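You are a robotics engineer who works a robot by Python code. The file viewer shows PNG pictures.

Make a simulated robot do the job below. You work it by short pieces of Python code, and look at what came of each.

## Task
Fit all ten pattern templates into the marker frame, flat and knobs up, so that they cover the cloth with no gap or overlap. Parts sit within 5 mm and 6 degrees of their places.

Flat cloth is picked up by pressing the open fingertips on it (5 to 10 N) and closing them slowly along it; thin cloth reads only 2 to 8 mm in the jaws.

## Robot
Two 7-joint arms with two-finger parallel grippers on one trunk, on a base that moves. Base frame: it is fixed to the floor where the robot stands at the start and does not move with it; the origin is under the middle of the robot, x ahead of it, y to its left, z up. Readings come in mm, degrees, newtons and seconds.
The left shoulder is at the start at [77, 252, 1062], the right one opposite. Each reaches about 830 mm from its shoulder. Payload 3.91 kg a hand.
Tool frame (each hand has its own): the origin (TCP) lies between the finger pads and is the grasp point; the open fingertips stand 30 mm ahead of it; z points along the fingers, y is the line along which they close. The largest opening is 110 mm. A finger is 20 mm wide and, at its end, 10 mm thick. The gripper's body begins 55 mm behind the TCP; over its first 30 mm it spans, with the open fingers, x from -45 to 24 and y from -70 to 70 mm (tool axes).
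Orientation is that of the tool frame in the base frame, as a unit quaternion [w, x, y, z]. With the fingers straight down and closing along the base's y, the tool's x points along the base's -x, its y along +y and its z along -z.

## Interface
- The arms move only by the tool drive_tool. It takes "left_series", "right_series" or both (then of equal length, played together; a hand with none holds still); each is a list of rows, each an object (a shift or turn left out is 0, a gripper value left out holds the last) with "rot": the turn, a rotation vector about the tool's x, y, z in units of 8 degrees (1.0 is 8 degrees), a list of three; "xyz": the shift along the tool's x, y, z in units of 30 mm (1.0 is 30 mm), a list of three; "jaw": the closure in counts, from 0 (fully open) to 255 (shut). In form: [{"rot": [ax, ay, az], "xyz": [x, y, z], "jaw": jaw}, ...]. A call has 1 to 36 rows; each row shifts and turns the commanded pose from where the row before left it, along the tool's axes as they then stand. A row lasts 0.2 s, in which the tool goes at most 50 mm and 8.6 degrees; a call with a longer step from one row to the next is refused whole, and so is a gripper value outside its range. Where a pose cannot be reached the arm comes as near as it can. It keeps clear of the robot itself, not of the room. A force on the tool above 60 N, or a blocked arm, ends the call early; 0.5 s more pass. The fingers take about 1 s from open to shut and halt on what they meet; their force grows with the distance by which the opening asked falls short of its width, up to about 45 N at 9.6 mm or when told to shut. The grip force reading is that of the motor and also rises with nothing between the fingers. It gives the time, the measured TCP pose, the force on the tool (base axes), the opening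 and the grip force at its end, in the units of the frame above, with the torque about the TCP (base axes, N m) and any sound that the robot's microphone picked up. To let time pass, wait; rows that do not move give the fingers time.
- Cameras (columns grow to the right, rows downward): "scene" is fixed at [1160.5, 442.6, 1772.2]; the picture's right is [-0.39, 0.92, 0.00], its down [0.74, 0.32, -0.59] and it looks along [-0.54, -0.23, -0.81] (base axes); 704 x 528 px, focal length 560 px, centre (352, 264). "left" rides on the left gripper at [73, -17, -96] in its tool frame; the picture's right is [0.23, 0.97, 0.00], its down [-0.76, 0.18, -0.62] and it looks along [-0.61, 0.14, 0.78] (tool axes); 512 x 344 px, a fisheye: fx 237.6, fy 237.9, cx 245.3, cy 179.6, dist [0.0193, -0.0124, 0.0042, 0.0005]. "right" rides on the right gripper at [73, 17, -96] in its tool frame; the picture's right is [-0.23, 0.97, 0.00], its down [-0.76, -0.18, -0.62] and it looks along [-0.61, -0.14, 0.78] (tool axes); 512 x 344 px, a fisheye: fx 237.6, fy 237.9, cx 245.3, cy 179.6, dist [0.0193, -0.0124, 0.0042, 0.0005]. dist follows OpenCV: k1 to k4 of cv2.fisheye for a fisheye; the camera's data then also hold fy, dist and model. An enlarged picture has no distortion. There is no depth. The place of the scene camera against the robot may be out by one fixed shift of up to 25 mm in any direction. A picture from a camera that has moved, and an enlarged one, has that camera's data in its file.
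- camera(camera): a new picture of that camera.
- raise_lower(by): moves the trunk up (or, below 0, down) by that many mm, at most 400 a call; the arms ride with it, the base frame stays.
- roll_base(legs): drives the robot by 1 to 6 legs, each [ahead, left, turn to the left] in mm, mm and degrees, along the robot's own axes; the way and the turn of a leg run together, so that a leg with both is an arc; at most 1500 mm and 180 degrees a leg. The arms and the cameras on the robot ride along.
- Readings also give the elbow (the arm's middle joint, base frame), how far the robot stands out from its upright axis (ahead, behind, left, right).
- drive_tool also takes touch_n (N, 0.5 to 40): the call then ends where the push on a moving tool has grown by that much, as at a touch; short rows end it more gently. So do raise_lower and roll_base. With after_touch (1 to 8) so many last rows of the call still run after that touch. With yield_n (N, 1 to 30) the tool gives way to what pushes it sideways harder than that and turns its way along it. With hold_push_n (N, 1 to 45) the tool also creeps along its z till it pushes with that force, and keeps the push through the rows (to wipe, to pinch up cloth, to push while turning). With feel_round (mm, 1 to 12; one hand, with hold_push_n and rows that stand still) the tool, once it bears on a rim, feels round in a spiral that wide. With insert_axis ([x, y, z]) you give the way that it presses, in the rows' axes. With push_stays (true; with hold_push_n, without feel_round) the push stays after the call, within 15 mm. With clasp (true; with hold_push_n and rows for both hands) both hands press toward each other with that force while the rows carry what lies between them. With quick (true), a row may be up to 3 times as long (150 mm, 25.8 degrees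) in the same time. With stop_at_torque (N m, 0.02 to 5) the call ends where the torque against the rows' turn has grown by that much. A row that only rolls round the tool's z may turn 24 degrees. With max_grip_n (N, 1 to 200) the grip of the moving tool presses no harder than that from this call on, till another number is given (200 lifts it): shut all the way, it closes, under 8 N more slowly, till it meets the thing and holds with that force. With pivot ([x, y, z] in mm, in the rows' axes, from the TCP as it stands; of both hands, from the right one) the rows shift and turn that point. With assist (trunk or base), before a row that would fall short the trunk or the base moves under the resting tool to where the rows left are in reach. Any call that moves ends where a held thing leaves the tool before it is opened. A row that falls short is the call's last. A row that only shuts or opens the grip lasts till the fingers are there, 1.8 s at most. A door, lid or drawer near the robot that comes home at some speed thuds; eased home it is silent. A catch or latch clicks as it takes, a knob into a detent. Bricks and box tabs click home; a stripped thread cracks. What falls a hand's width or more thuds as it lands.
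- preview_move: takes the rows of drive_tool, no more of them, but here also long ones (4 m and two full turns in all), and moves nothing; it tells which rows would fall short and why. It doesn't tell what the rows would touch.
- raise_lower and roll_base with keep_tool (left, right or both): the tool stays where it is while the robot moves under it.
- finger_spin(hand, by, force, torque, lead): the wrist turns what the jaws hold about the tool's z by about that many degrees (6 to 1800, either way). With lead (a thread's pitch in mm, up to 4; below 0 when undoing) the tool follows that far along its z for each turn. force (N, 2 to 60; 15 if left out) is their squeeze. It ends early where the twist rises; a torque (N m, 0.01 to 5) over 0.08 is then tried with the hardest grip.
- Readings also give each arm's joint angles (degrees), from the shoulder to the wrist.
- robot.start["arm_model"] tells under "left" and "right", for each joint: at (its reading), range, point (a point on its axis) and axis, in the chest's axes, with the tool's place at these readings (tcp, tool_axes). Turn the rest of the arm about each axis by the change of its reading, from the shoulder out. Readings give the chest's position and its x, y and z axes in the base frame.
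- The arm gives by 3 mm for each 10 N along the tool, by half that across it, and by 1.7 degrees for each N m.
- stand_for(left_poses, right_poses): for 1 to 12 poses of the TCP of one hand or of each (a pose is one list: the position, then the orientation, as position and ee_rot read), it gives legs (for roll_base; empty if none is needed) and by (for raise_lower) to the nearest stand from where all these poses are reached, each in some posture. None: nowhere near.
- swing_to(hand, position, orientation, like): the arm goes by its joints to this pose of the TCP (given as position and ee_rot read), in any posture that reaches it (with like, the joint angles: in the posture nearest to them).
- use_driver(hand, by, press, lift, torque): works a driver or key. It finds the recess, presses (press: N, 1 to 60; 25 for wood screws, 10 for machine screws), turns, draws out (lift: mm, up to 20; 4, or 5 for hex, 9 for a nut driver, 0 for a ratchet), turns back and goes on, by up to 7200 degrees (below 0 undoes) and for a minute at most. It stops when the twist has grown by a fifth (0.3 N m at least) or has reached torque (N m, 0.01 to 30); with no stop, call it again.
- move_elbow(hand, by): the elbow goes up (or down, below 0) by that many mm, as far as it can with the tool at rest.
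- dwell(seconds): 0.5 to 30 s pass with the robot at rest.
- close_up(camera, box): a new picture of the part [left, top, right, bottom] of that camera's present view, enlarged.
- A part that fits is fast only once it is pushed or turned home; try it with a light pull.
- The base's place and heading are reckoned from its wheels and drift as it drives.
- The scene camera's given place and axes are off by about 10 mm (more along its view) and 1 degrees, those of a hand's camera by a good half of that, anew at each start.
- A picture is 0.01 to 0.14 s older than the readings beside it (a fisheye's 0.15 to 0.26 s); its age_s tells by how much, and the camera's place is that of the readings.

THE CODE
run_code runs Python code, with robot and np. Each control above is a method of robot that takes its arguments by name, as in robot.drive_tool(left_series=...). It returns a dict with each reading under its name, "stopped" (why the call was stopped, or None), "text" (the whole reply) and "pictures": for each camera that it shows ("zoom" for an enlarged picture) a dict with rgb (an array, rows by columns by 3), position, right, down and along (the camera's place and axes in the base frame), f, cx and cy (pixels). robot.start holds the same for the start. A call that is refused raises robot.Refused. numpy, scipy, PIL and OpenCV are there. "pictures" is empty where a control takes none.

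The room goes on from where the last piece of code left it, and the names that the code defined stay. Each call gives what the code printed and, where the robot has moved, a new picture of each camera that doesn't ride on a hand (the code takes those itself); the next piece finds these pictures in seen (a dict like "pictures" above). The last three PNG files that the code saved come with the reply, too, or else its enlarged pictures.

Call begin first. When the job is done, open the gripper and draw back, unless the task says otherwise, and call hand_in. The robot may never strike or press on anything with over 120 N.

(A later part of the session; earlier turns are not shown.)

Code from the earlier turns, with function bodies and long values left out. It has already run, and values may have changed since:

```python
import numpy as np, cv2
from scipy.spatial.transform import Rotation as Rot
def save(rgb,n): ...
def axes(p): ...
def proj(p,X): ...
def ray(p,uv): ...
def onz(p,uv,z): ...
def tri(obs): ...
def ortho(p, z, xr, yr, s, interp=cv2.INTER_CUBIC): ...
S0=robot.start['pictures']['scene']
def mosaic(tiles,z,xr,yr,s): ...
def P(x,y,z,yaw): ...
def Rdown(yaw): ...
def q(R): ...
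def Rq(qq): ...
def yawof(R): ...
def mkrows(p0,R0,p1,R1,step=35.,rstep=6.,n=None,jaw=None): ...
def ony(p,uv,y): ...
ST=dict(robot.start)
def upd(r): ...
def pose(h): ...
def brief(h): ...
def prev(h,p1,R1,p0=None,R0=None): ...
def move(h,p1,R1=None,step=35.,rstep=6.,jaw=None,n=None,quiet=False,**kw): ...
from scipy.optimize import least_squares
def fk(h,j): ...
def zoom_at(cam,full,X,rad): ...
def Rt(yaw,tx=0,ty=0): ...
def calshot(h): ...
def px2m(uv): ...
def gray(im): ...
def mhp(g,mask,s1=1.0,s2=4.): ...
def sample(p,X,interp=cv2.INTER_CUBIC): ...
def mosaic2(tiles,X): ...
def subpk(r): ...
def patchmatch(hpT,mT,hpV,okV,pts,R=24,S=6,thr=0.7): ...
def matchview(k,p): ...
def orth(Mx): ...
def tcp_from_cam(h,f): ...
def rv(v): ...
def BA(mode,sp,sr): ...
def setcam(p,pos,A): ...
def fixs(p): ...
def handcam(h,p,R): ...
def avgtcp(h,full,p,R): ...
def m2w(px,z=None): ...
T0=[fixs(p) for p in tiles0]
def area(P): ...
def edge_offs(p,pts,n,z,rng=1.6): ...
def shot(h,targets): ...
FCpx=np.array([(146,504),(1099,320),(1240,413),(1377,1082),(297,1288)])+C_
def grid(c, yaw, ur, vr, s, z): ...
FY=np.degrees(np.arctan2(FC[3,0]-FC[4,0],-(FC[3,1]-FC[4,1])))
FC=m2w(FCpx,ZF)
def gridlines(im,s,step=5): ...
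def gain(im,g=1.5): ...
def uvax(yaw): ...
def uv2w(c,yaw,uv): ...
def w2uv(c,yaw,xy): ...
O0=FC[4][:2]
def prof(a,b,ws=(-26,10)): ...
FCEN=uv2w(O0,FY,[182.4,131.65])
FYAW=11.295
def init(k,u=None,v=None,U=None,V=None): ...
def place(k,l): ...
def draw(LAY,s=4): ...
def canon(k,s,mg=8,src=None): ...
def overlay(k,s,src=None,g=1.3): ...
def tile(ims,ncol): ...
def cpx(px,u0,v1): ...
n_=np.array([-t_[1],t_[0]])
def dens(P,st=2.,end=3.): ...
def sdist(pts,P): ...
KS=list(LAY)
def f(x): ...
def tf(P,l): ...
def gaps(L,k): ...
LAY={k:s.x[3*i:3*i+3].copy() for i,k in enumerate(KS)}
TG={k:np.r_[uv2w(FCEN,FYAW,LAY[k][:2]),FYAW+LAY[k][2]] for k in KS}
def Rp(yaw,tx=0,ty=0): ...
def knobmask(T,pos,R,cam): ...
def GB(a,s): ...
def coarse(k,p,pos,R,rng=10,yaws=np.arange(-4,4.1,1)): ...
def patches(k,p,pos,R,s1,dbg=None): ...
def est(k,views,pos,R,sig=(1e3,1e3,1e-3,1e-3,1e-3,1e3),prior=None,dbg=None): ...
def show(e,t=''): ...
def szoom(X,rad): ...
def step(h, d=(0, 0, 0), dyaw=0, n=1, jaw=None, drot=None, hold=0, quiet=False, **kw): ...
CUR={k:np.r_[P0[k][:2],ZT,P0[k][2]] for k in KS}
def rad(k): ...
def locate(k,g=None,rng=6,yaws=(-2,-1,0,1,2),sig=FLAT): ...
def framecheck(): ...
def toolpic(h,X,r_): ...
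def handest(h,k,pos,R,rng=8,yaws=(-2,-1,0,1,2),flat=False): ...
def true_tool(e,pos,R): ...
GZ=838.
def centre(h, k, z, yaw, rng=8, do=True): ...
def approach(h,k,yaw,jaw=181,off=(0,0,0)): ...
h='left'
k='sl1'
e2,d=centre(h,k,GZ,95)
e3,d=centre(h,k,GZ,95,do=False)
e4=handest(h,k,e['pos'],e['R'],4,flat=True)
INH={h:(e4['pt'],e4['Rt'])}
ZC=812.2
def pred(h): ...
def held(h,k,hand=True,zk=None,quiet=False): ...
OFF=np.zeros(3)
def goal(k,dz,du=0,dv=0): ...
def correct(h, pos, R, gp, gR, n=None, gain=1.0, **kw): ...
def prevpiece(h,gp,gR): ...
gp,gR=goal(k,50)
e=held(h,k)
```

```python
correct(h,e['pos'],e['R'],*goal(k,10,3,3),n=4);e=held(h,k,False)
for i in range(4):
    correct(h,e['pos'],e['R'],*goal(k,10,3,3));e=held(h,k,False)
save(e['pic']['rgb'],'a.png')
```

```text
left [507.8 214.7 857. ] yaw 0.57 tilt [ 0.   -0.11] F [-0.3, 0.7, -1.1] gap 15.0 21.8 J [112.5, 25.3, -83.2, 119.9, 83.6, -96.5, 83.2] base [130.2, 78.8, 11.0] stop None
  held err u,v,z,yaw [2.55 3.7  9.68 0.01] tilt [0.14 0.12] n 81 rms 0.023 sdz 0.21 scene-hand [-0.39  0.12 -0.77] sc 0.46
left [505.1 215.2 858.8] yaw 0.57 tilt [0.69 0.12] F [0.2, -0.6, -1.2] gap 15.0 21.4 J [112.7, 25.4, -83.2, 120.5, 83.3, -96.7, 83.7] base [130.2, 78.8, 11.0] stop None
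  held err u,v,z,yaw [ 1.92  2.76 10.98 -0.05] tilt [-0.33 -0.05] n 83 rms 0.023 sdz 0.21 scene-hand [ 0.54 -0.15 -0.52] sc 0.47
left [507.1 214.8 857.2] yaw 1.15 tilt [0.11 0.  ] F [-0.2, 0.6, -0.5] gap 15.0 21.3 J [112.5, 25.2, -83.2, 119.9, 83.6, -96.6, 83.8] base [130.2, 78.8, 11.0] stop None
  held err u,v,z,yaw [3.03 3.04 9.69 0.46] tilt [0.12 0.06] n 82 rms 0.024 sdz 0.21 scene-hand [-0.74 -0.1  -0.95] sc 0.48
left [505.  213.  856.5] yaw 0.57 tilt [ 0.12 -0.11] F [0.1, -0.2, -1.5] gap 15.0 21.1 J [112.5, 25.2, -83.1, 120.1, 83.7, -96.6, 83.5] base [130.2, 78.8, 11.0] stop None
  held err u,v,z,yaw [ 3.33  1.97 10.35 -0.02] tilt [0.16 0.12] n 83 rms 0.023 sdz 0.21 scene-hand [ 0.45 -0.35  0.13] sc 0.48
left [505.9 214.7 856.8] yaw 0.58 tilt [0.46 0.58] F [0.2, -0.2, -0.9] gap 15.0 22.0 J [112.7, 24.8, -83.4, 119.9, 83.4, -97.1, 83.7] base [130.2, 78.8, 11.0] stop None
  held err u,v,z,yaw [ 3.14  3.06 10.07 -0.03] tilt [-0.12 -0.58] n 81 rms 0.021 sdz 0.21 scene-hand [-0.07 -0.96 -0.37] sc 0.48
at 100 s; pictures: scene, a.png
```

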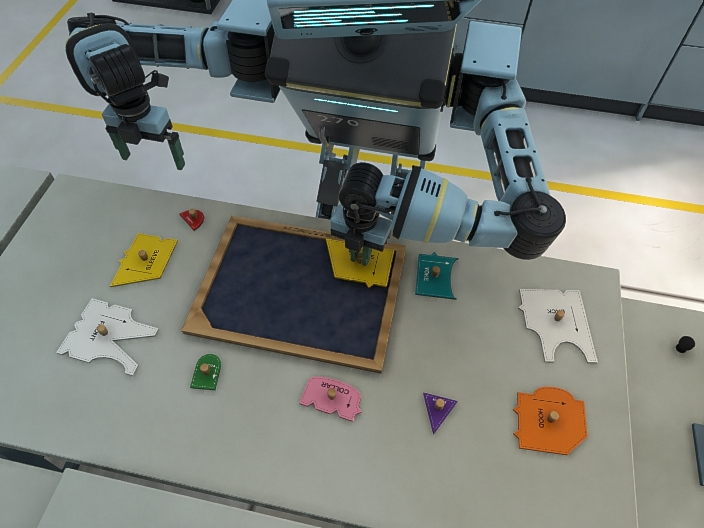

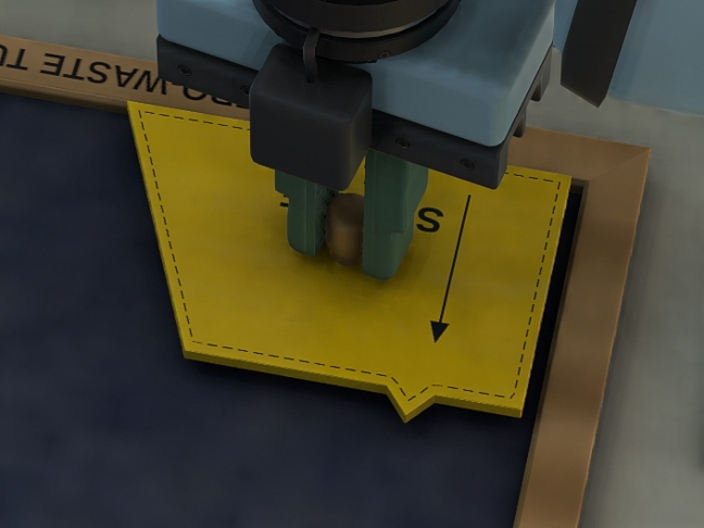

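```python
def uvd(du,dv,dz=0): return np.r_[uv2w((0,0),FYAW,[du,dv]),dz]
def st6(e): return np.r_[e['err'],e['tilt']]
last=st6(e)
for cmd in [(0,0,0),(0,0,0),(0.3,0,0),(0.3,0,0),(0.3,0,0),(-0.3,0,0),(-0.3,0,0),(0,0.3,0),(0,0.3,0),(0,-0.3,0),(0,0,1),(0,0,-1),(0,0,-1),(0,0,3),(0,0,-2)]:
    step(h,uvd(*cmd),n=2,hold=1,quiet=True);e=held(h,k,False,quiet=True);s6=st6(e);print(cmd,(s6-last-np.r_[cmd,0,0,0]).round(2),s6.round(2),ST['left_joint angles'],ST['chest position']);last=s6
save(e['pic']['rgb'],'a.png')
```

```text
(0, 0, 0) [-0.04  0.02  0.16  0.01 -0.01  0.04] [ 3.1   3.08 10.23 -0.02 -0.12 -0.54] [112.7, 24.8, -83.4, 119.9, 83.4, -97.0, 83.7] [186.7, 90.9, 1074.3]
(0, 0, 0) [-0.06  0.01 -0.01  0.01  0.01  0.  ] [ 3.05  3.09 10.22 -0.01 -0.12 -0.54] [112.7, 24.9, -83.4, 119.9, 83.4, -97.0, 83.7] [186.7, 90.9, 1074.3]
(0.3, 0, 0) [-0.29  0.03 -0.27 -0.01 -0.   -0.  ] [ 3.06  3.12  9.95 -0.02 -0.12 -0.54] [112.7, 24.9, -83.4, 119.9, 83.4, -97.0, 83.7] [186.7, 90.9, 1074.3]
(0.3, 0, 0) [-0.33 -0.02  0.    0.    0.01 -0.  ] [ 3.03  3.11  9.95 -0.02 -0.11 -0.55] [112.7, 24.9, -83.4, 119.9, 83.4, -97.0, 83.7] [186.7, 90.9, 1074.3]
(0.3, 0, 0) [-0.3   0.01  0.01 -0.   -0.   -0.  ] [ 3.03  3.12  9.96 -0.02 -0.11 -0.55] [112.7, 24.9, -83.4, 119.9, 83.4, -97.0, 83.7] [186.7, 90.9, 1074.3]
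(-0.3, 0, 0) [ 0.31  0.    0.01 -0.   -0.   -0.  ] [ 3.04  3.12  9.97 -0.02 -0.11 -0.55] [112.7, 24.9, -83.4, 119.9, 83.4, -97.0, 83.7] [186.7, 90.9, 1074.3]
(-0.3, 0, 0) [ 0.3 -0.  -0.  -0.   0.   0. ] [ 3.04  3.12  9.97 -0.02 -0.11 -0.55] [112.7, 24.9, -83.4, 119.9, 83.4, -97.0, 83.7] [186.7, 90.9, 1074.3]
(0, 0.3, 0) [-0.18  0.89 -0.15  0.01 -0.01  0.01] [ 2.85  4.3   9.82 -0.01 -0.12 -0.54] [112.7, 24.9, -83.4, 119.7, 83.3, -97.0, 83.5] [186.7, 90.9, 1074.3]
(0, 0.3, 0) [-0.05 -0.42 -0.04 -0.01 -0.   -0.  ] [ 2.8   4.19  9.79 -0.02 -0.12 -0.54] [112.7, 24.9, -83.4, 119.8, 83.3, -97.0, 83.5] [186.7, 90.9, 1074.3]
(0, -0.3, 0) [ 0.18 -0.76  0.57 -0.01  0.01  0.01] [ 2.97  3.12 10.36 -0.03 -0.11 -0.53] [112.7, 24.9, -83.3, 119.9, 83.4, -97.1, 83.7] [186.6, 90.9, 1074.3]
(0, 0, 1) [ 0.    0.14 -0.16  0.   -0.01 -0.02] [ 2.98  3.26 11.2  -0.03 -0.12 -0.55] [112.8, 24.9, -83.2, 119.9, 83.5, -97.1, 83.7] [186.7, 90.9, 1074.3]
(0, 0, -1) [ 0.07 -0.19 -0.15 -0.01  0.01 -0.01] [ 3.05  3.07 10.05 -0.04 -0.1  -0.56] [112.7, 24.8, -83.4, 119.9, 83.4, -97.1, 83.7] [186.7, 90.9, 1074.3]
(0, 0, -1) [-0.04  0.07  0.97  0.01  0.    0.01] [ 3.01  3.14 10.02 -0.03 -0.1  -0.55] [112.7, 24.9, -83.4, 119.9, 83.4, -97.1, 83.7] [186.7, 90.9, 1074.3]
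(0, 0, 3) [-0.04  0.15 -1.15 -0.01 -0.05  0.01] [ 2.97  3.29 11.87 -0.04 -0.16 -0.54] [114.0, 25.0, -84.1, 120.0, 84.2, -96.3, 83.8] [187.8, 91.9, 1072.8]
(0, 0, -2) [-0.23  0.67  0.46  0.06  0.08  0.01] [ 2.74  3.96 10.32  0.01 -0.08 -0.53] [113.7, 25.0, -84.2, 119.8, 84.0, -96.3, 83.7] [187.8, 91.9, 1072.9]
at 111 s; pictures: scene, a.png
```

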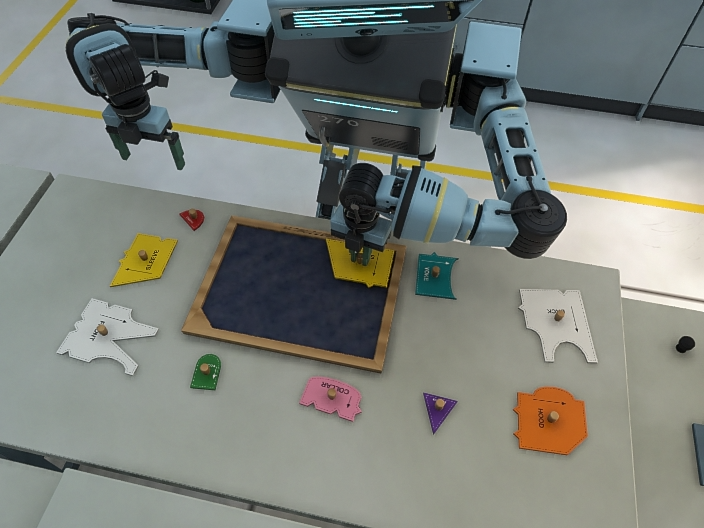

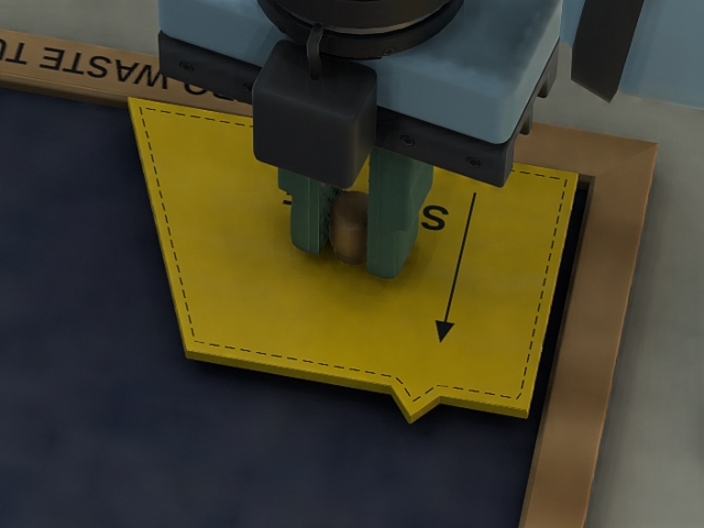

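```python
def b6(e): return np.r_[e['pos']-np.r_[TG[k][:2],ZC],e['err'][3],e['tilt']]
print(b6(e).round(2))
for cmd in [(0.4,0,0,0)]*6+[(0,-0.4,0,0)]*6+[(0,0,0,0.15)]*6+[(0,0,0,-0.15)]*6:
    step(h,cmd[:3],dyaw=cmd[3],n=1,hold=1,quiet=True);e=held(h,k,False,quiet=True);print(cmd,b6(e).round(2),ST['left_position'],ST['left_ee_rot'],ST['left_joint angles'])
save(e['pic']['rgb'],'a.png')
```

```text
[ 4.42 -1.91 10.32  0.01 -0.08 -0.53]
(0.4, 0, 0, 0) [ 4.7  -2.95 10.12 -0.04 -0.12 -0.56] [506.2, 213.7, 856.8] [0.004, -0.005, 1.0, 0.005] [113.7, 24.8, -84.2, 119.7, 83.9, -96.2, 83.7]
(0.4, 0, 0, 0) [ 4.53 -2.65 10.06 -0.03 -0.11 -0.55] [506.1, 213.7, 856.8] [0.004, -0.005, 1.0, 0.005] [113.7, 24.9, -84.2, 119.7, 83.9, -96.2, 83.7]
(0.4, 0, 0, 0) [ 5.58 -2.17  9.86 -0.01 -0.11 -0.55] [508.5, 214.1, 855.8] [0.004, -0.006, 1.0, 0.005] [113.7, 24.9, -84.2, 119.6, 83.9, -96.2, 83.5]
(0.4, 0, 0, 0) [ 5.97 -2.96  9.67 -0.02 -0.11 -0.53] [508.5, 212.6, 856.2] [0.004, -0.006, 1.0, 0.005] [113.7, 24.7, -84.2, 119.4, 83.9, -96.2, 83.5]
(0.4, 0, 0, 0) [ 6.32 -2.22  9.66 -0.02 -0.09 -0.55] [509.1, 214.7, 856.2] [0.004, -0.006, 1.0, 0.005] [113.7, 24.8, -84.2, 119.4, 83.8, -96.2, 83.4]
(0.4, 0, 0, 0) [ 6.26 -2.39  9.56 -0.03 -0.09 -0.55] [509.0, 214.6, 856.1] [0.004, -0.006, 1.0, 0.005] [113.7, 24.8, -84.2, 119.4, 83.8, -96.2, 83.4]
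(0, -0.4, 0, 0) [ 6.27 -2.4   9.59 -0.04 -0.09 -0.55] [509.0, 214.6, 856.2] [0.004, -0.005, 1.0, 0.005] [113.7, 24.8, -84.2, 119.4, 83.8, -96.2, 83.4]
(0, -0.4, 0, 0) [ 6.66 -3.44 10.36 -0.03 -0.11 -0.55] [508.3, 213.6, 857.9] [0.004, -0.005, 1.0, 0.005] [113.7, 24.6, -84.1, 119.2, 83.9, -96.3, 83.4]
(0, -0.4, 0, 0) [ 6.69 -3.37 10.4  -0.04 -0.12 -0.54] [508.3, 213.7, 857.9] [0.004, -0.005, 1.0, 0.005] [113.7, 24.6, -84.1, 119.3, 83.9, -96.3, 83.4]
(0, -0.4, 0, 0) [ 6.68 -3.32 10.38 -0.03 -0.12 -0.54] [508.2, 213.7, 857.8] [0.004, -0.006, 1.0, 0.005] [113.7, 24.6, -84.1, 119.3, 83.9, -96.3, 83.4]
(0, -0.4, 0, 0) [ 7.04 -4.19 10.13 -0.04 -0.11 -0.54] [510.3, 213.5, 856.5] [0.004, -0.006, 1.0, 0.005] [113.7, 24.5, -84.2, 119.1, 83.9, -96.3, 83.4]
(0, -0.4, 0, 0) [ 7.03 -4.28 10.01 -0.03 -0.09 -0.54] [510.3, 213.5, 856.4] [0.004, -0.005, 1.0, 0.005] [113.7, 24.5, -84.2, 119.1, 83.9, -96.3, 83.4]
(0, 0, 0, 0.15) [ 7.02 -4.26  9.99 -0.04 -0.1  -0.54] [510.2, 213.5, 856.4] [0.004, -0.006, 1.0, 0.005] [113.7, 24.5, -84.2, 119.1, 83.9, -96.3, 83.4]
(0, 0, 0, 0.15) [ 7.04 -4.24 10.04 -0.03 -0.09 -0.54] [510.3, 213.5, 856.4] [0.004, -0.006, 1.0, 0.005] [113.7, 24.5, -84.2, 119.1, 83.9, -96.3, 83.4]
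(0, 0, 0, 0.15) [ 7.04 -4.23 10.03 -0.03 -0.09 -0.54] [510.3, 213.6, 856.4] [0.004, -0.006, 1.0, 0.005] [113.7, 24.5, -84.2, 119.1, 83.9, -96.3, 83.4]
(0, 0, 0, 0.15) [ 7.08 -4.21  9.96  0.35 -0.1  -0.55] [510.3, 213.6, 856.2] [0.003, -0.008, 1.0, 0.005] [113.7, 24.5, -84.2, 119.1, 83.9, -96.3, 83.9]
(0, 0, 0, 0.15) [ 7.12 -4.2  10.41  0.46 -0.09 -0.55] [510.3, 213.6, 856.9] [0.003, -0.01, 1.0, 0.005] [113.7, 24.5, -84.1, 119.1, 83.9, -96.3, 83.9]
(0, 0, 0, 0.15) [ 7.14 -4.21 10.6   0.46 -0.09 -0.55] [510.3, 213.6, 856.9] [0.003, -0.01, 1.0, 0.005] [113.7, 24.5, -84.1, 119.1, 84.0, -96.3, 83.9]
(0, 0, 0, -0.15) [ 7.16 -4.22 10.63  0.45 -0.1  -0.56] [510.3, 213.5, 856.9] [0.004, -0.009, 1.0, 0.006] [113.7, 24.5, -84.1, 119.1, 83.9, -96.3, 83.9]
(0, 0, 0, -0.15) [ 7.12 -4.23 10.57  0.45 -0.09 -0.55] [510.3, 213.5, 856.9] [0.003, -0.01, 1.0, 0.005] [113.7, 24.5, -84.1, 119.1, 83.9, -96.3, 83.9]
(0, 0, 0, -0.15) [ 7.12 -4.21 10.57  0.46 -0.09 -0.55] [510.3, 213.6, 856.9] [0.003, -0.01, 1.0, 0.005] [113.7, 24.5, -84.1, 119.1, 83.9, -96.3, 83.9]
(0, 0, 0, -0.15) [ 7.2  -4.23 10.44 -0.03 -0.11 -0.54] [510.4, 213.5, 856.8] [0.004, -0.004, 1.0, 0.006] [113.7, 24.5, -84.1, 119.1, 83.9, -96.3, 83.4]
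(0, 0, 0, -0.15) [ 7.14 -4.21 10.31 -0.04 -0.1  -0.55] [510.3, 213.6, 856.6] [0.004, -0.004, 1.0, 0.006] [113.7, 24.5, -84.1, 119.1, 83.9, -96.3, 83.4]
(0, 0, 0, -0.15) [ 7.16 -4.19 10.34 -0.04 -0.1  -0.55] [510.3, 213.6, 856.7] [0.004, -0.004, 1.0, 0.006] [113.7, 24.5, -84.1, 119.1, 83.9, -96.3, 83.4]
at 123 s; pictures: scene, a.png
```

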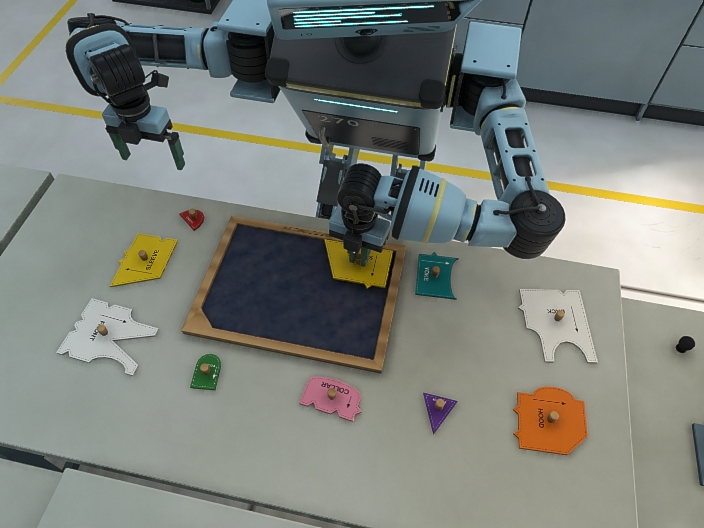

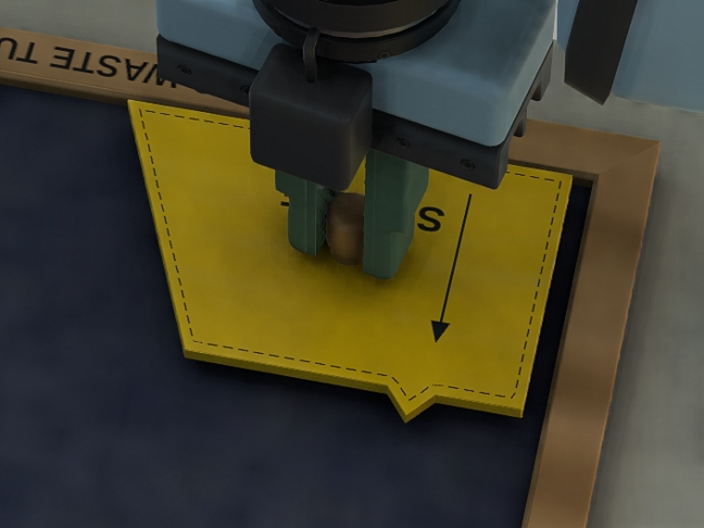

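```python
correct(h,e['pos'],e['R'],*goal(k,5,2.5,2.5),gain=0.9);e=held(h,k,False)
r=step(h,(0,0,-8),n=10,touch_n=2.5,hold=0);upd(robot.dwell(seconds=0.6));brief(h)
e=held(h,k)
p=e['pic'];show(est(k,[p],e['pos'],e['R'],(1e3,1e3,1e3,1e-3,1e-3,1e3),prior=(e['pos'],Rp(e['yaw']))),'flat')
save(e['pic']['rgb'],'a.png');save(e['eh']['pic']['rgb'],'b.png')
```

```text
left [505.9 214.  852.1] yaw 0.57 tilt [ 0.12 -0.23] F [0.2, -0.4, -0.3] gap 15.0 22.0 J [112.9, 25.3, -84.2, 120.0, 83.5, -95.7, 83.5] base [130.2, 78.8, 11.0] stop None
  held err u,v,z,yaw [ 3.24  2.33  5.54 -0.05] tilt [-0.01  0.04] n 81 rms 0.023 sdz 0.21 scene-hand [-0.2  -0.44 -0.28] sc 0.48
left [504.4 213.8 848.7] yaw 0.46 tilt [ 0.23 -0.11] F [0.0, -0.3, 0.8] gap 15.0 21.7 J [112.6, 25.3, -84.5, 120.0, 82.9, -95.5, 83.5] base [130.2, 78.8, 11.0] stop stopped in row 7 (left hand): the force on the tool changed by as much as was asked; the commanded pose now lies on the row's line, as far along as the tool got
left [504.4 213.9 848.7] yaw 0.57 tilt [ 0.23 -0.11] F [-0.1, -0.3, -0.3] gap 15.0 21.2 J [112.6, 25.3, -84.5, 120.0, 82.9, -95.5, 83.5] base [130.2, 78.8, 11.0] stop None
  in-hand [-0.11 -0.11 34.13] change [ 0.01 -0.01 -0.01] [-0.02 -0.01  0.04] n 77
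  held err u,v,z,yaw [ 3.42  2.33  1.81 -0.04] tilt [0.04 0.01] n 82 rms 0.021 sdz 0.21 scene-hand [ 0.56  0.39 -0.26] sc 0.48
flat [505.94 213.96 814.16] yaw 11.26 tilt [0. 0.] n 82 rms 0.024 sd [0.12 0.05 0.19 0.   0.   0.01]
at 127 s; pictures: scene, a.png, b.png
```

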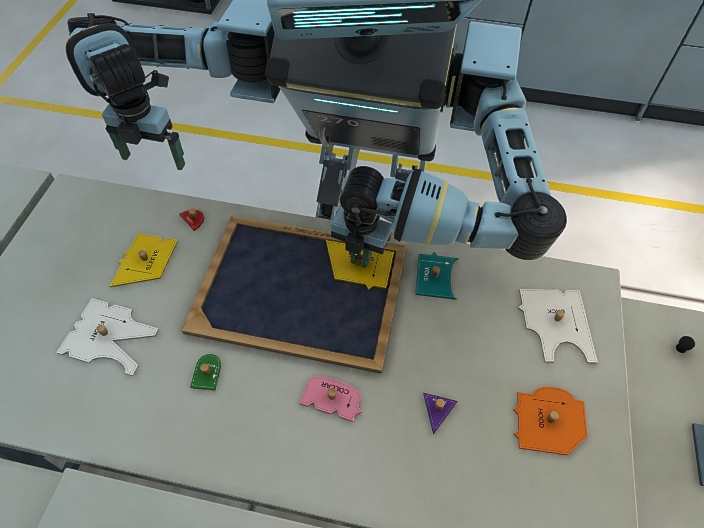

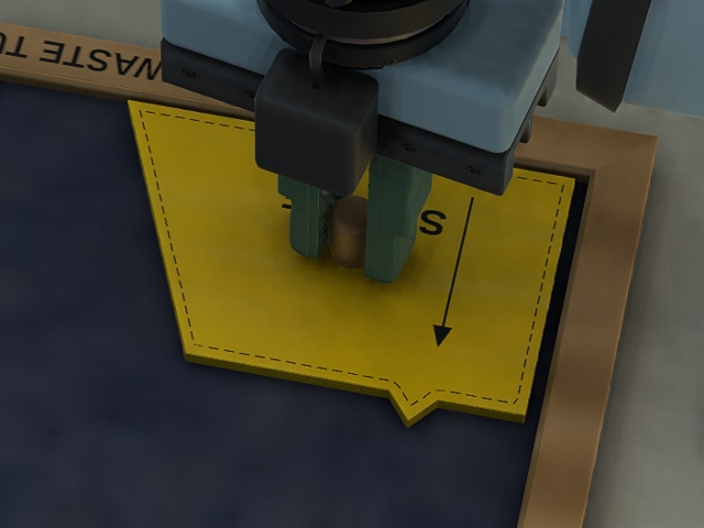

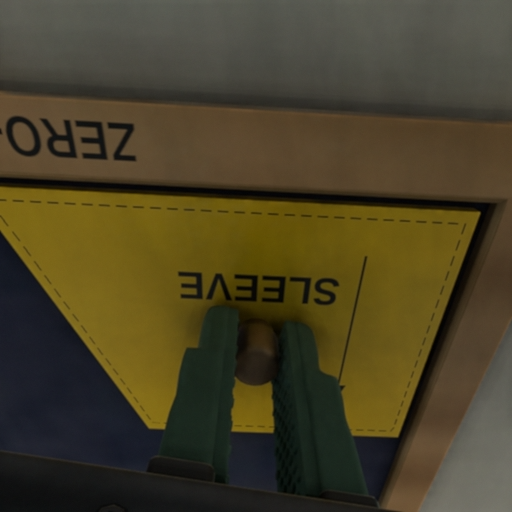

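```python
for i in range(6):
    step(h,(0,0,-0.6),n=1,hold=4,quiet=True);F=ST['left_wrist_force'];e=held(h,k,False,quiet=True);print(F,e['err'].round(2),e['tilt'].round(2),ST['left_position'])
    if F[2]>3: break
save(e['pic']['rgb'],'a.png')
```

```text
[-0.2, 0.1, -0.7] [ 3.41  2.34  1.8  -0.05] [0.04 0.02] [504.4, 213.9, 848.7]
[-0.6, 0.6, 0.4] [ 3.41  2.35  1.79 -0.05] [0.04 0.01] [504.4, 213.9, 848.7]
[0.7, 0.0, 2.3] [ 3.41  2.43  1.75 -0.04] [ 0.01 -0.01] [504.5, 213.9, 848.7]
[-0.7, 0.8, 6.5] [ 3.41  2.42  1.72 -0.04] [ 0.01 -0.  ] [504.5, 213.9, 848.6]
at 131 s; pictures: scene, a.png
```

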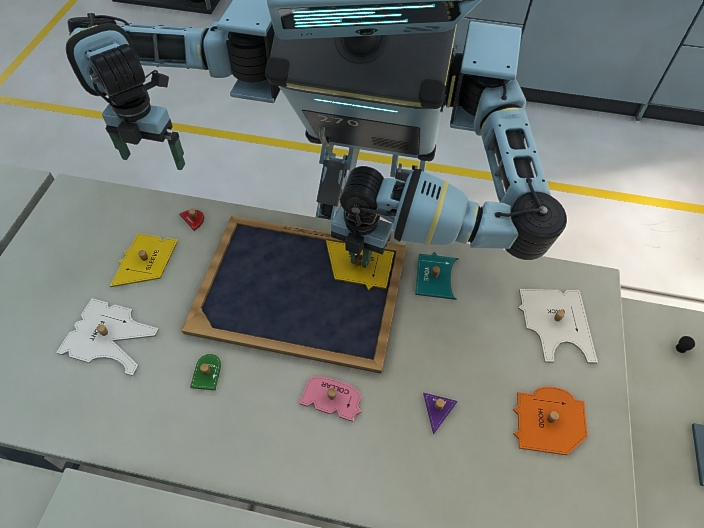

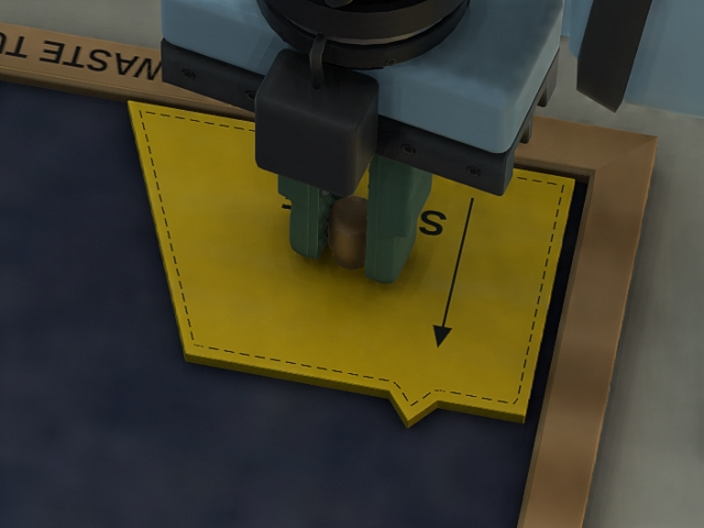

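```python
ZC=814.0
e=held(h,k,True,zk=ZC);eh=e['eh']
def recam(p,eh,pos,R):
    dR=R@eh['R'].T;return setcam(p,pos+dR@(p['position']-eh['pos']),axes(p)@dR.T)
hp_=recam(eh['pic'],eh,e['pos'],Rp(e['yaw']))
for z in np.arange(813.5,816.6,0.5):
    c=m2w((FCpx[3]+FCpx[4])/2,z);X=grid(c,FYAW,(-78,-45),(-16,-3),4,z)
    a=gray(mosaic2(T0,X));b=gray(sample(hp_,grid(c,FYAW,(-80,-43),(-18,-1),4,z))[0])
    s=subpk(cv2.matchTemplate(mhp(b,b*0+1),mhp(a,a*0+1),cv2.TM_CCOEFF_NORMED))
    if s is not None: print(z,((s[0]-8)/4).round(2),round(s[1],2))
save(gain(np.hstack([sample(p,grid(FC[4],FYAW,(-10,50),(-10,50),10,ZC))[0] for p in(e['pic'],hp_)]),1.8),'a.png')
```

```text
in-hand [-0.11 -0.1  34.12] change [-0.    0.01 -0.  ] [-0.05 -0.01  0.  ] n 78
  held err u,v,z,yaw [ 3.41  2.47 -0.   -0.04] tilt [ 0.   -0.01] n 82 rms 0.023 sdz 0.02 scene-hand [ 0.57  0.39 -0.  ] sc 0.46
813.5 [ 0.42 -1.67] 0.96
814.0 [ 0.32 -1.21] 0.98
814.5 [ 0.22 -0.77] 0.99
815.0 [ 0.12 -0.31] 0.97
815.5 [0.02 0.13] 0.97
816.0 [-0.06  0.57] 0.98
816.5 [-0.16  1.02] 0.98
at 131 s; pictures: a.png
```

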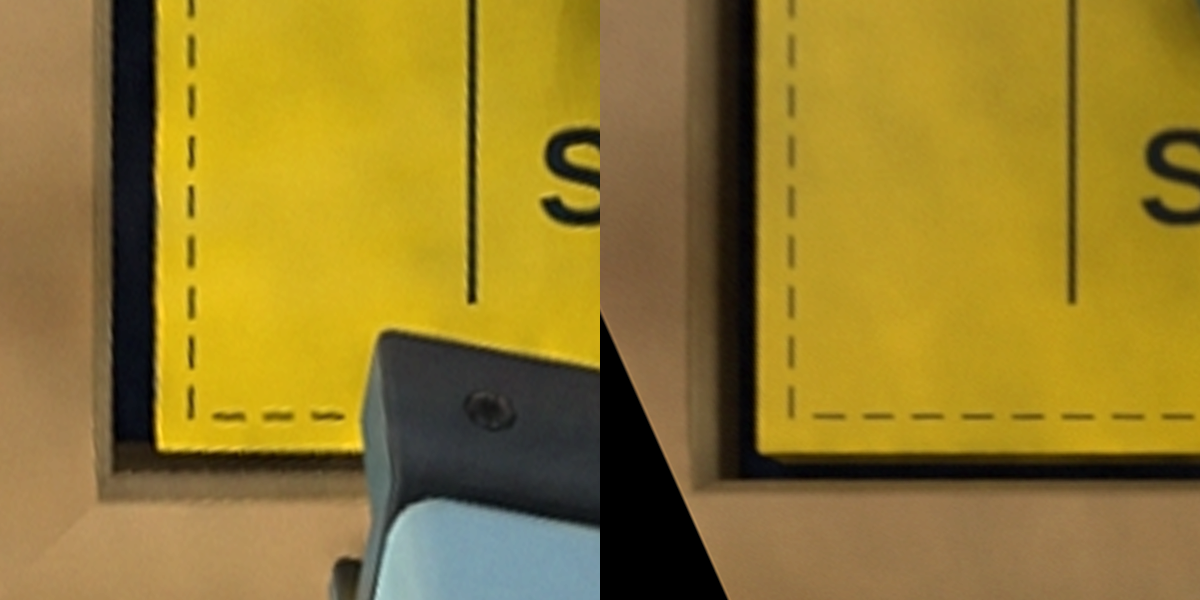

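```python
oldc=FCEN.copy();FCEN=uv2w(O0,FY,[182.08,132.4]);HW,HH=180.65,130.62
ch=w2uv(FCEN,FYAW,uv2w(O0,FY,np.array([345,244.5])+(1.4+0.087*1.2)*n_));sm=ch.sum()
FRP=np.array([(-HW,-HH),(HW,-HH),(HW,sm-HW),(sm-HH,HH),(-HW,HH)]);print(FRP)
s=least_squares(f,np.r_[np.concatenate([LAY[k_] for k_ in KS]),1.2],loss='soft_l1',f_scale=0.15);LAY={k_:s.x[3*i:3*i+3].copy() for i,k_ in enumerate(KS)};print(s.x[-1])
TG={k_:np.r_[uv2w(FCEN,FYAW,LAY[k_][:2]),FYAW+LAY[k_][2]] for k_ in KS}
for k_ in KS: print(k_,LAY[k_].round(2),np.percentile(gaps(LAY,k_),[0,5,50,95]).round(2))
e=held(h,k,False,zk=ZC);P_=place(k,np.r_[w2uv(FCEN,FYAW,e['pos']),e['yaw']-FYAW]);print('gaps left, near',P_.min(0)+[HW,HH])
step(h,(0,0,2.2),n=2,hold=2);e=held(h,k,False)
def servo(h,k,e,dz,du=0,dv=0,tol=0.4,ytol=0.27,ztol=0.7,it=10,gain=0.7,**kw):
    for i in range(it):
        er=e['err']-[du,dv,dz,0]
        if np.abs(er[:2]).max()<tol and abs(er[3])<ytol and abs(er[2])<ztol and np.abs(e['tilt']).max()<0.45: break
        gp,gR=goal(k,dz,du,dv);big=np.abs(er[:3]).max()>1.5
        # leave small angle errors alone: the wrist only moves in jumps
        d=np.degrees(cv2.Rodrigues(gR@e['R'].T)[0].ravel());d[np.abs(d)<0.2]=0;d[np.abs(d)<0.7]*=0.5/(1 if big else gain);gR=rv(d)@e['R']
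        correct(h,e['pos'],e['R'],gp,gR,gain=1. if big else gain,quiet=True,hold=2,**kw);e=held(h,k,False,quiet=True)
        print('   servo',e['err'].round(2),e['tilt'].round(2),'F',ST[h+'_wrist_force'],ST['stopped'] or '')
        if np.linalg.norm(ST[h+'_wrist_force'])>8: print('   force!');break
    return e
e=servo(h,k,e,0.5)
save(e['pic']['rgb'],'a.png')
```

```text
[[-180.65       -130.62      ]
 [ 180.65       -130.62      ]
 [ 180.65         92.34888907]
 [ 142.37888907  130.62      ]
 [-180.65        130.62      ]]
1.1135588824368414
back [-119.95   35.      0.01] [0.71 0.84 1.06 1.18]
sl1 [-114.2   -84.69    0.01] [0.97 0.99 1.12 1.25]
yoke [127.16 -91.78  -0.01] [0.55 1.04 1.17 1.46]
sl2 [ 11.88 -79.15   0.01] [0.97 1.05 1.11 1.23]
hood [120.41  66.38  -0.1 ] [0.4  1.06 1.2  1.33]
collar [126.95 -23.36   0.  ] [0.63 0.98 1.19 1.54]
front [10.36 32.72 -0.09] [0.4  0.94 1.1  1.22]
pocket [-53.75  96.71  -0.  ] [1.02 1.04 1.09 1.43]
gusset [ 20.5  108.77  -0.03] [1.04 1.06 1.1  1.15]
facing [-127.86  108.6     0.  ] [0.75 0.8  0.94 1.23]
  held err u,v,z,yaw [ 3.62  1.63 -0.   -0.04] tilt [ 0.   -0.01] n 82 rms 0.023 sdz 0.02 scene-hand [ 0.57  0.39 -0.  ] sc 0.46
gaps left, near [4.83146073 2.66742173]
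left [504.5 213.9 848.7] yaw 0.46 tilt [ 0.23 -0.11] F [0.0, 0.7, 0.5] gap 15.0 21.5 J [112.5, 25.3, -84.5, 120.0, 82.8, -95.5, 83.4] base [130.2, 78.8, 11.0] stop None
  held err u,v,z,yaw [ 3.61  1.6  -0.03 -0.05] tilt [ 0.02 -0.01] n 81 rms 0.023 sdz 0.21 scene-hand [ 0.54  0.41 -0.27] sc 0.48
   servo [ 0.21 -0.    0.04 -0.06] [ 0.01 -0.02] F [-0.1, 0.1, -0.6]
at 133 s; pictures: scene, a.png
```

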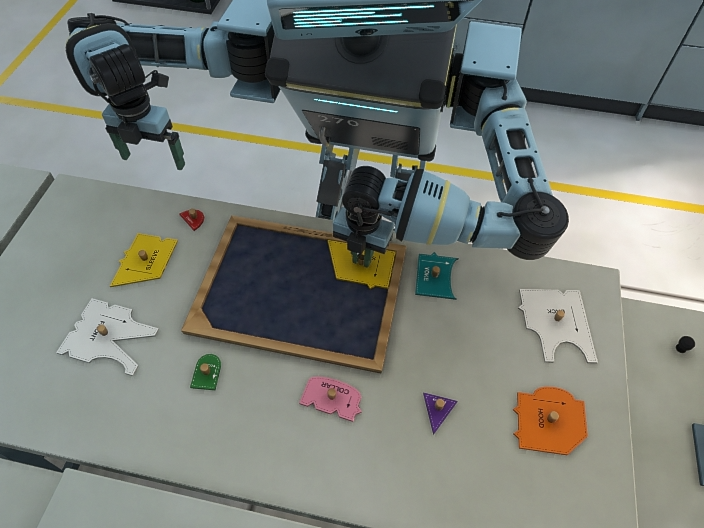

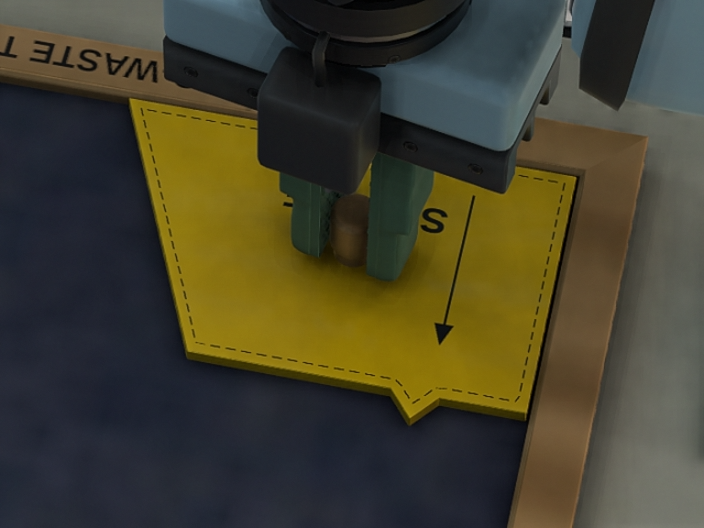

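```python
DONE=[]
def release(h,k,up=62):
    upd(robot.drive_tool(**{h+'_series':[{'jaw':222},{'jaw':214},{'jaw':205},{'jaw':185},{},{}]}));brief(h)
    if ST[h+'_finger_gap']<26: upd(robot.dwell(seconds=0.6))
    step(h,(0,0,up),n=6,hold=1,quiet=True)
    CUR[k]=np.r_[TG[k][:2],ZC,TG[k][2]]
    if k not in DONE: DONE.append(k)
def check(ks=None,free=False):
    for k in ks or DONE:
        e=locate(k,rng=4,yaws=(-1,0,1))
        if e is None: print(' check',k,'not seen');continue
        e2=est(k,[e['pic']],e['pos'],e['R'],(1e3,1e3,1e3,2,2,1e3)) if free else None
        CUR[k]=np.r_[e['pos'],e['yaw']]
        print(' check',k,'u,v',w2uv(TG[k],FYAW,e['pos']).round(2),'yaw %.2f'%((e['yaw']-TG[k][2]+180)%360-180),'n',e['n'],'rms %.3f'%e['rms'],'' if e2 is None else 'z %.2f+-%.2f tilt %s'%(e2['pos'][2]-ZC,e2['sd'][2],e2['tilt'].round(2)))
def frameview(n='a.png',z=None):
    ts=[szoom(np.r_[uv2w(FCEN,FYAW,[u,v]),ZC],95) for u in(-125,0,125) for v in(-70,70)]
    im=mosaic2(ts,grid(FCEN,FYAW,(-200,200),(-150,150),3.6,ZC));save(gain(im,1.25),n)
release(h,k)
move('left',[450,480,920],Rt(10))
check(free=True);frameview()
```

```text
left [503.4 217.  849. ] yaw 0.57 tilt [ 0.23 -0.11] F [0.2, 0.1, -0.1] gap 30.0 0.0 J [112.4, 25.9, -84.4, 120.7, 82.9, -95.5, 83.5] base [130.2, 78.8, 11.0] stop None
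left [451.9 478.3 918.6] yaw 9.76 tilt [-0.09 -0.24] F [-0.1, 0.3, 0.7] gap 30.0 0.0 J [111.8, 73.2, -69.7, 129.1, 94.5, -99.8, 54.5] base [130.2, 78.8, 11.0] stop None
 check sl1 u,v [ 0.21 -0.06] yaw -0.08 n 102 rms 0.017 z -0.02+-0.24 tilt [ 0.01 -0.01]
at 138 s; pictures: scene, a.png
```

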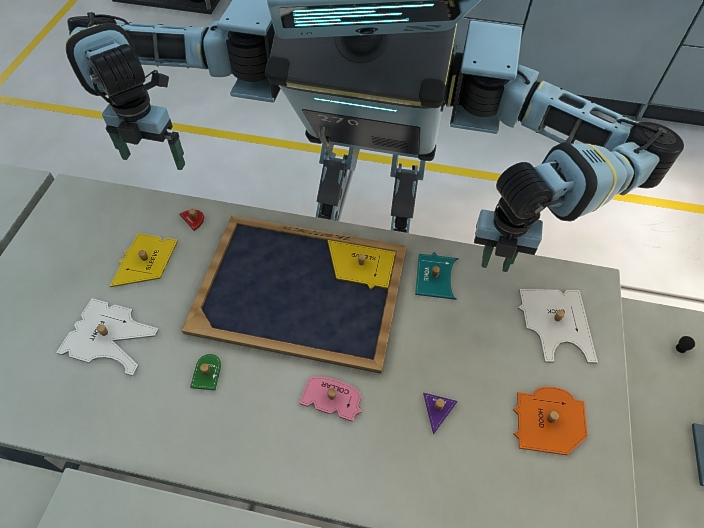

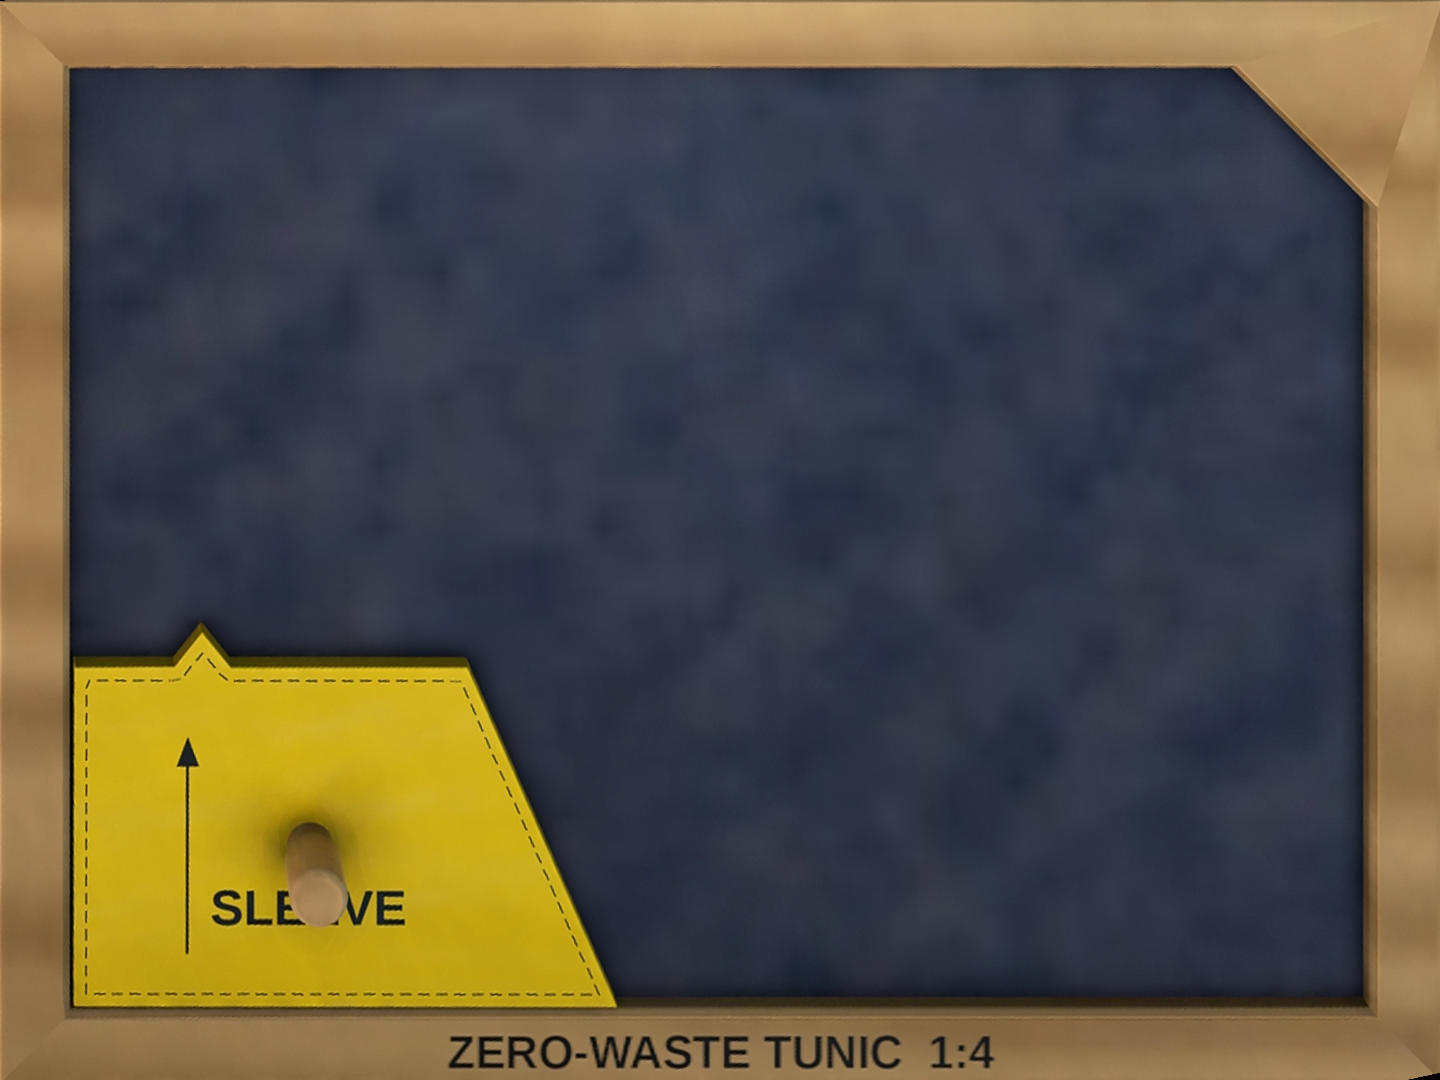

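```python
def pick(h,k,yaw,lift=66,force=25):
    global OFF
    e=locate(k,rng=8)
    if e is None or e['score']<0.45 or np.linalg.norm(e['pos']-CUR[k][:3])>1: show(e,'moved?');raise Exception('piece not where expected')
    e=approach(h,k,yaw,off=-OFF)
    if e is None or np.linalg.norm(e['pos']-CUR[k][:3])>1: save(szoom(CUR[k][:3],120)['rgb'],'a.png');raise Exception('piece moved during approach')
    e2,d=centre(h,k,868,yaw)
    OFF=CUR[k][:3]-e2['pos']
    r=step(h,(0,0,-30),n=6,hold=1,touch_n=5,quiet=True)
    if r['stopped']: raise Exception(r['stopped'])
    for i in range(3):
        e3,d=centre(h,k,GZ,yaw,rng=4,do=False)
        if np.abs(d).max()<0.7: break
        if np.abs(d).max()>4: raise Exception('far off')
        step(h,d*0.8,n=2,hold=1,quiet=True)
    upd(robot.drive_tool(**{h+'_series':[{'jaw':205},{'jaw':212},{'jaw':220},{'jaw':255},{},{},{}]},max_grip_n=force));brief(h)
    if not 12<ST[h+'_finger_gap']<18: raise Exception('bad grip')
    e4=handest(h,k,CUR[k][:3]-OFF,Rp(CUR[k][3]),4,flat=True);INH[h]=(e4['pt'],e4['Rt']);print(' in-hand',e4['pt'].round(2),'n',e4['n'])
    step(h,(0,0,lift),n=7,hold=1,quiet=True)
    return held(h,k)
def carry(h,k,e,dz=52,du=0,dv=0):
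    gp,gR=goal(k,dz,du,dv);a=prevpiece(h,gp-OFF,gR)
    if 'every row' not in a: raise Exception(a)
    correct(h,e['pos'],e['R'],gp,gR);return held(h,k)
h='left';k='back'
e=pick(h,k,21);e=carry(h,k,e)
save(e['pic']['rgb'],'a.png');save(e['eh']['pic']['rgb'],'b.png')
```

```text
left [464.7 632.5 899.1] yaw 20.98 tilt [0.11 0.02] F [0.3, -0.2, 0.2] gap 31.9 0.0 J [106.3, 83.1, -68.3, 108.4, 89.9, -96.1, 34.9] base [130.2, 78.8, 11.0] stop None
left [465.5 631.9 872.5] yaw 20.98 tilt [0.09 0.13] F [0.1, 0.7, 0.2] gap 31.9 0.1 J [103.1, 83.1, -69.8, 108.5, 88.0, -91.9, 35.0] base [130.2, 78.8, 11.0] stop None
 scene check (np.float32(0.57), 101, array([ 0., -0.,  0.]))
 centre: score 0.49 n 85 tool [465.15 632.19 872.09] read-true [ 0.04 -0.1  -0.19] d [-0.34 -1.81 -4.09] dr [-0.2   0.09  0.05]
left [465.1 630.7 868.1] yaw 20.98 tilt [0.11 0.02] F [0.5, 0.2, 0.0] gap 31.9 0.0 J [102.7, 83.0, -69.9, 108.6, 87.8, -91.4, 35.1] base [130.2, 78.8, 11.0] stop None
 centre: score 0.39 n 82 tool [465.71 631.83 838.96] read-true [-0.74 -0.63 -1.13] d [-0.9  -1.45 -0.96] dr [-0.16  0.17  0.05]
 centre: score 0.47 n 80 tool [464.56 630.42 836.81] read-true [-0.68 -0.22  0.06] d [ 0.26 -0.04  1.19] dr [-0.2   0.16  0.05]
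 centre: score 0.40 n 82 tool [463.82 630.54 837.31] read-true [-0.78  0.09  0.96] d [ 1.   -0.17  0.69] dr [-0.19  0.18  0.04]
left [464.1 629.1 838. ] yaw 20.98 tilt [0.2  0.15] F [1.4, -0.4, 0.3] gap 14.6 26.1 J [99.4, 82.9, -71.3, 108.7, 85.9, -87.0, 35.4] base [130.2, 78.8, 11.0] stop None
 in-hand [-0.59 -0.26 34.47] n 83
  in-hand [-0.59 -0.25 34.42] change [-0.01  0.01 -0.05] [-0.01 -0.01 -0.01] n 83
  held err u,v,z,yaw [-405.78  -76.87   56.81   11.07] tilt [-0.   -0.01] n 92 rms 0.021 sdz 0.16 scene-hand [ 0.28  0.18 -0.34] sc 0.49
left [622.7 246.5 900.4] yaw 10.10 tilt [0.21 0.25] F [-0.1, -0.5, -1.5] gap 14.6 27.0 J [115.9, 21.7, -77.2, 95.3, 84.7, -101.0, 71.5] base [130.2, 78.7, 11.0] stop None
  in-hand [-0.62 -0.24 34.46] change [-0.03  0.01  0.04] [-0.01  0.02 -0.01] n 83
  held err u,v,z,yaw [ 0.68  2.71 51.02  0.17] tilt [-0.01 -0.05] n 91 rms 0.026 sdz 0.17 scene-hand [-0.33 -0.46 -0.76] sc 0.50
at 154 s; pictures: scene, a.png, b.png
```

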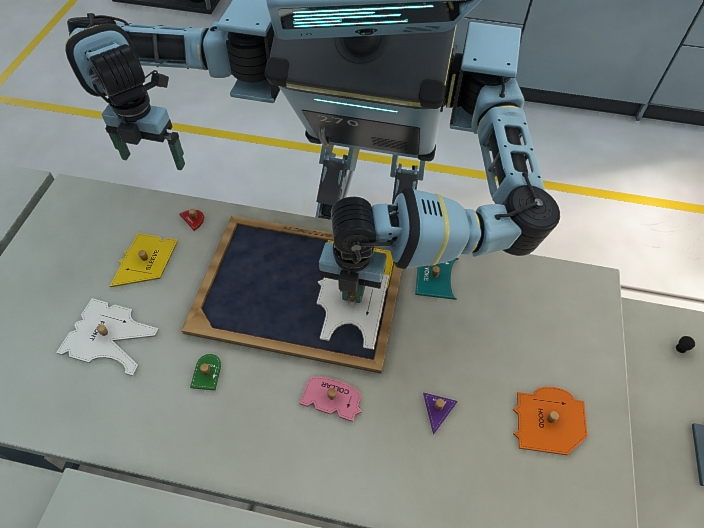

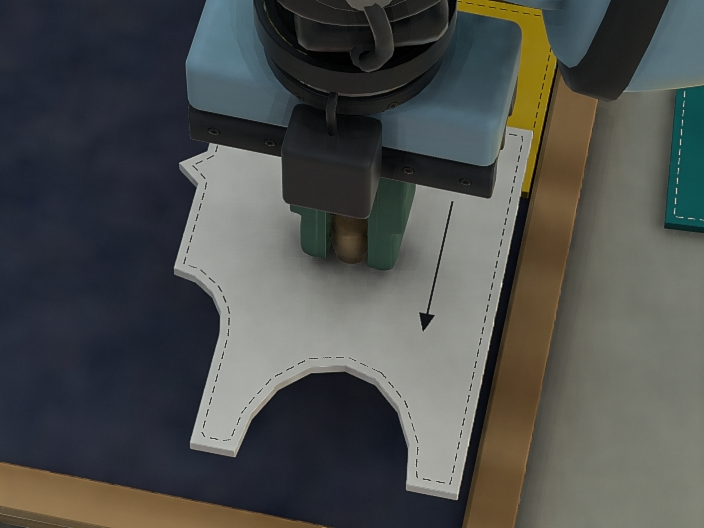

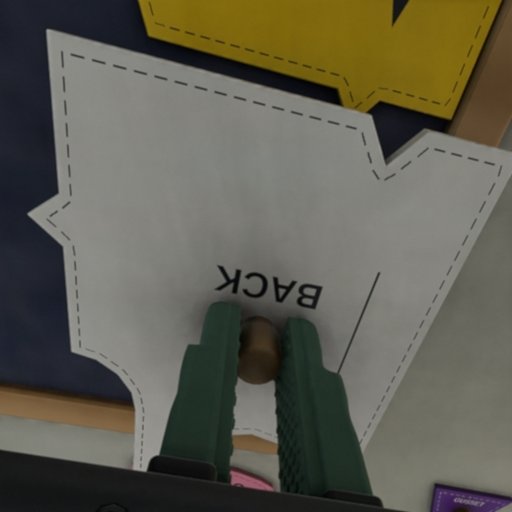

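```python
def down(h,k,e,du=0,dv=0,hz=8.):
    if e['err'][2]>hz+3:
        correct(h,e['pos'],e['R'],*goal(k,hz+1,du,dv),n=5,quiet=True,touch_n=5,hold=2);e=held(h,k,False);print('  ',ST['stopped'])
    e=servo(h,k,e,hz,du,dv,ztol=1.2)
    er=e['err']-[du,dv,0,0]
    if np.abs(er[:2]).max()>0.7 or abs(er[3])>0.4: print('not lined up');return e
    dz=e['err'][2]+0.3
    step(h,(0,0,-dz),n=int(dz*1.2),touch_n=3,hold=2);e=held(h,k,False)
    return e
e=down(h,k,e)
save(e['pic']['rgb'],'a.png');save(toolpic(h,e['pos']-OFF,75)[0]['rgb'],'b.png')
```

```text
held err u,v,z,yaw [-0.53  0.03 10.04  0.18] tilt [-0.07  0.04] n 91 rms 0.025 sdz 0.17 scene-hand [ 0.07 -0.73 -0.44] sc 0.47
   None
   servo [-0.53  0.12  7.89  0.18] [-0.05  0.05] F [-1.6, -0.3, -1.2] 
   servo [0.44 0.36 7.57 0.18] [-0.03  0.03] F [1.3, 0.4, -1.0] 
   servo [-0.17 -1.05  7.83  0.16] [-0.04  0.03] F [0.1, -0.1, -1.8] 
   servo [-0.48  0.19  7.52  0.2 ] [-0.04  0.04] F [-1.0, 0.2, -1.1] 
   servo [ 0.44 -0.9   8.48  0.15] [-0.06  0.05] F [0.9, 0.2, -0.7] 
   servo [-0.    0.39  8.72  0.18] [-0.01  0.04] F [-0.6, 0.0, -0.6] 
left [619.2 246.8 848.8] yaw 10.10 tilt [0.22 0.13] F [-0.8, -0.3, 0.7] gap 14.6 26.8 J [111.2, 22.3, -80.3, 95.9, 80.2, -96.5, 71.2] base [130.2, 78.8, 11.0] stop None
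  held err u,v,z,yaw [ 0.12  0.22 -0.12  0.19] tilt [ 0.01 -0.01] n 91 rms 0.026 sdz 0.17 scene-hand [ 0.4  -0.59 -0.62] sc 0.50
at 164 s; pictures: scene, a.png, b.png
```

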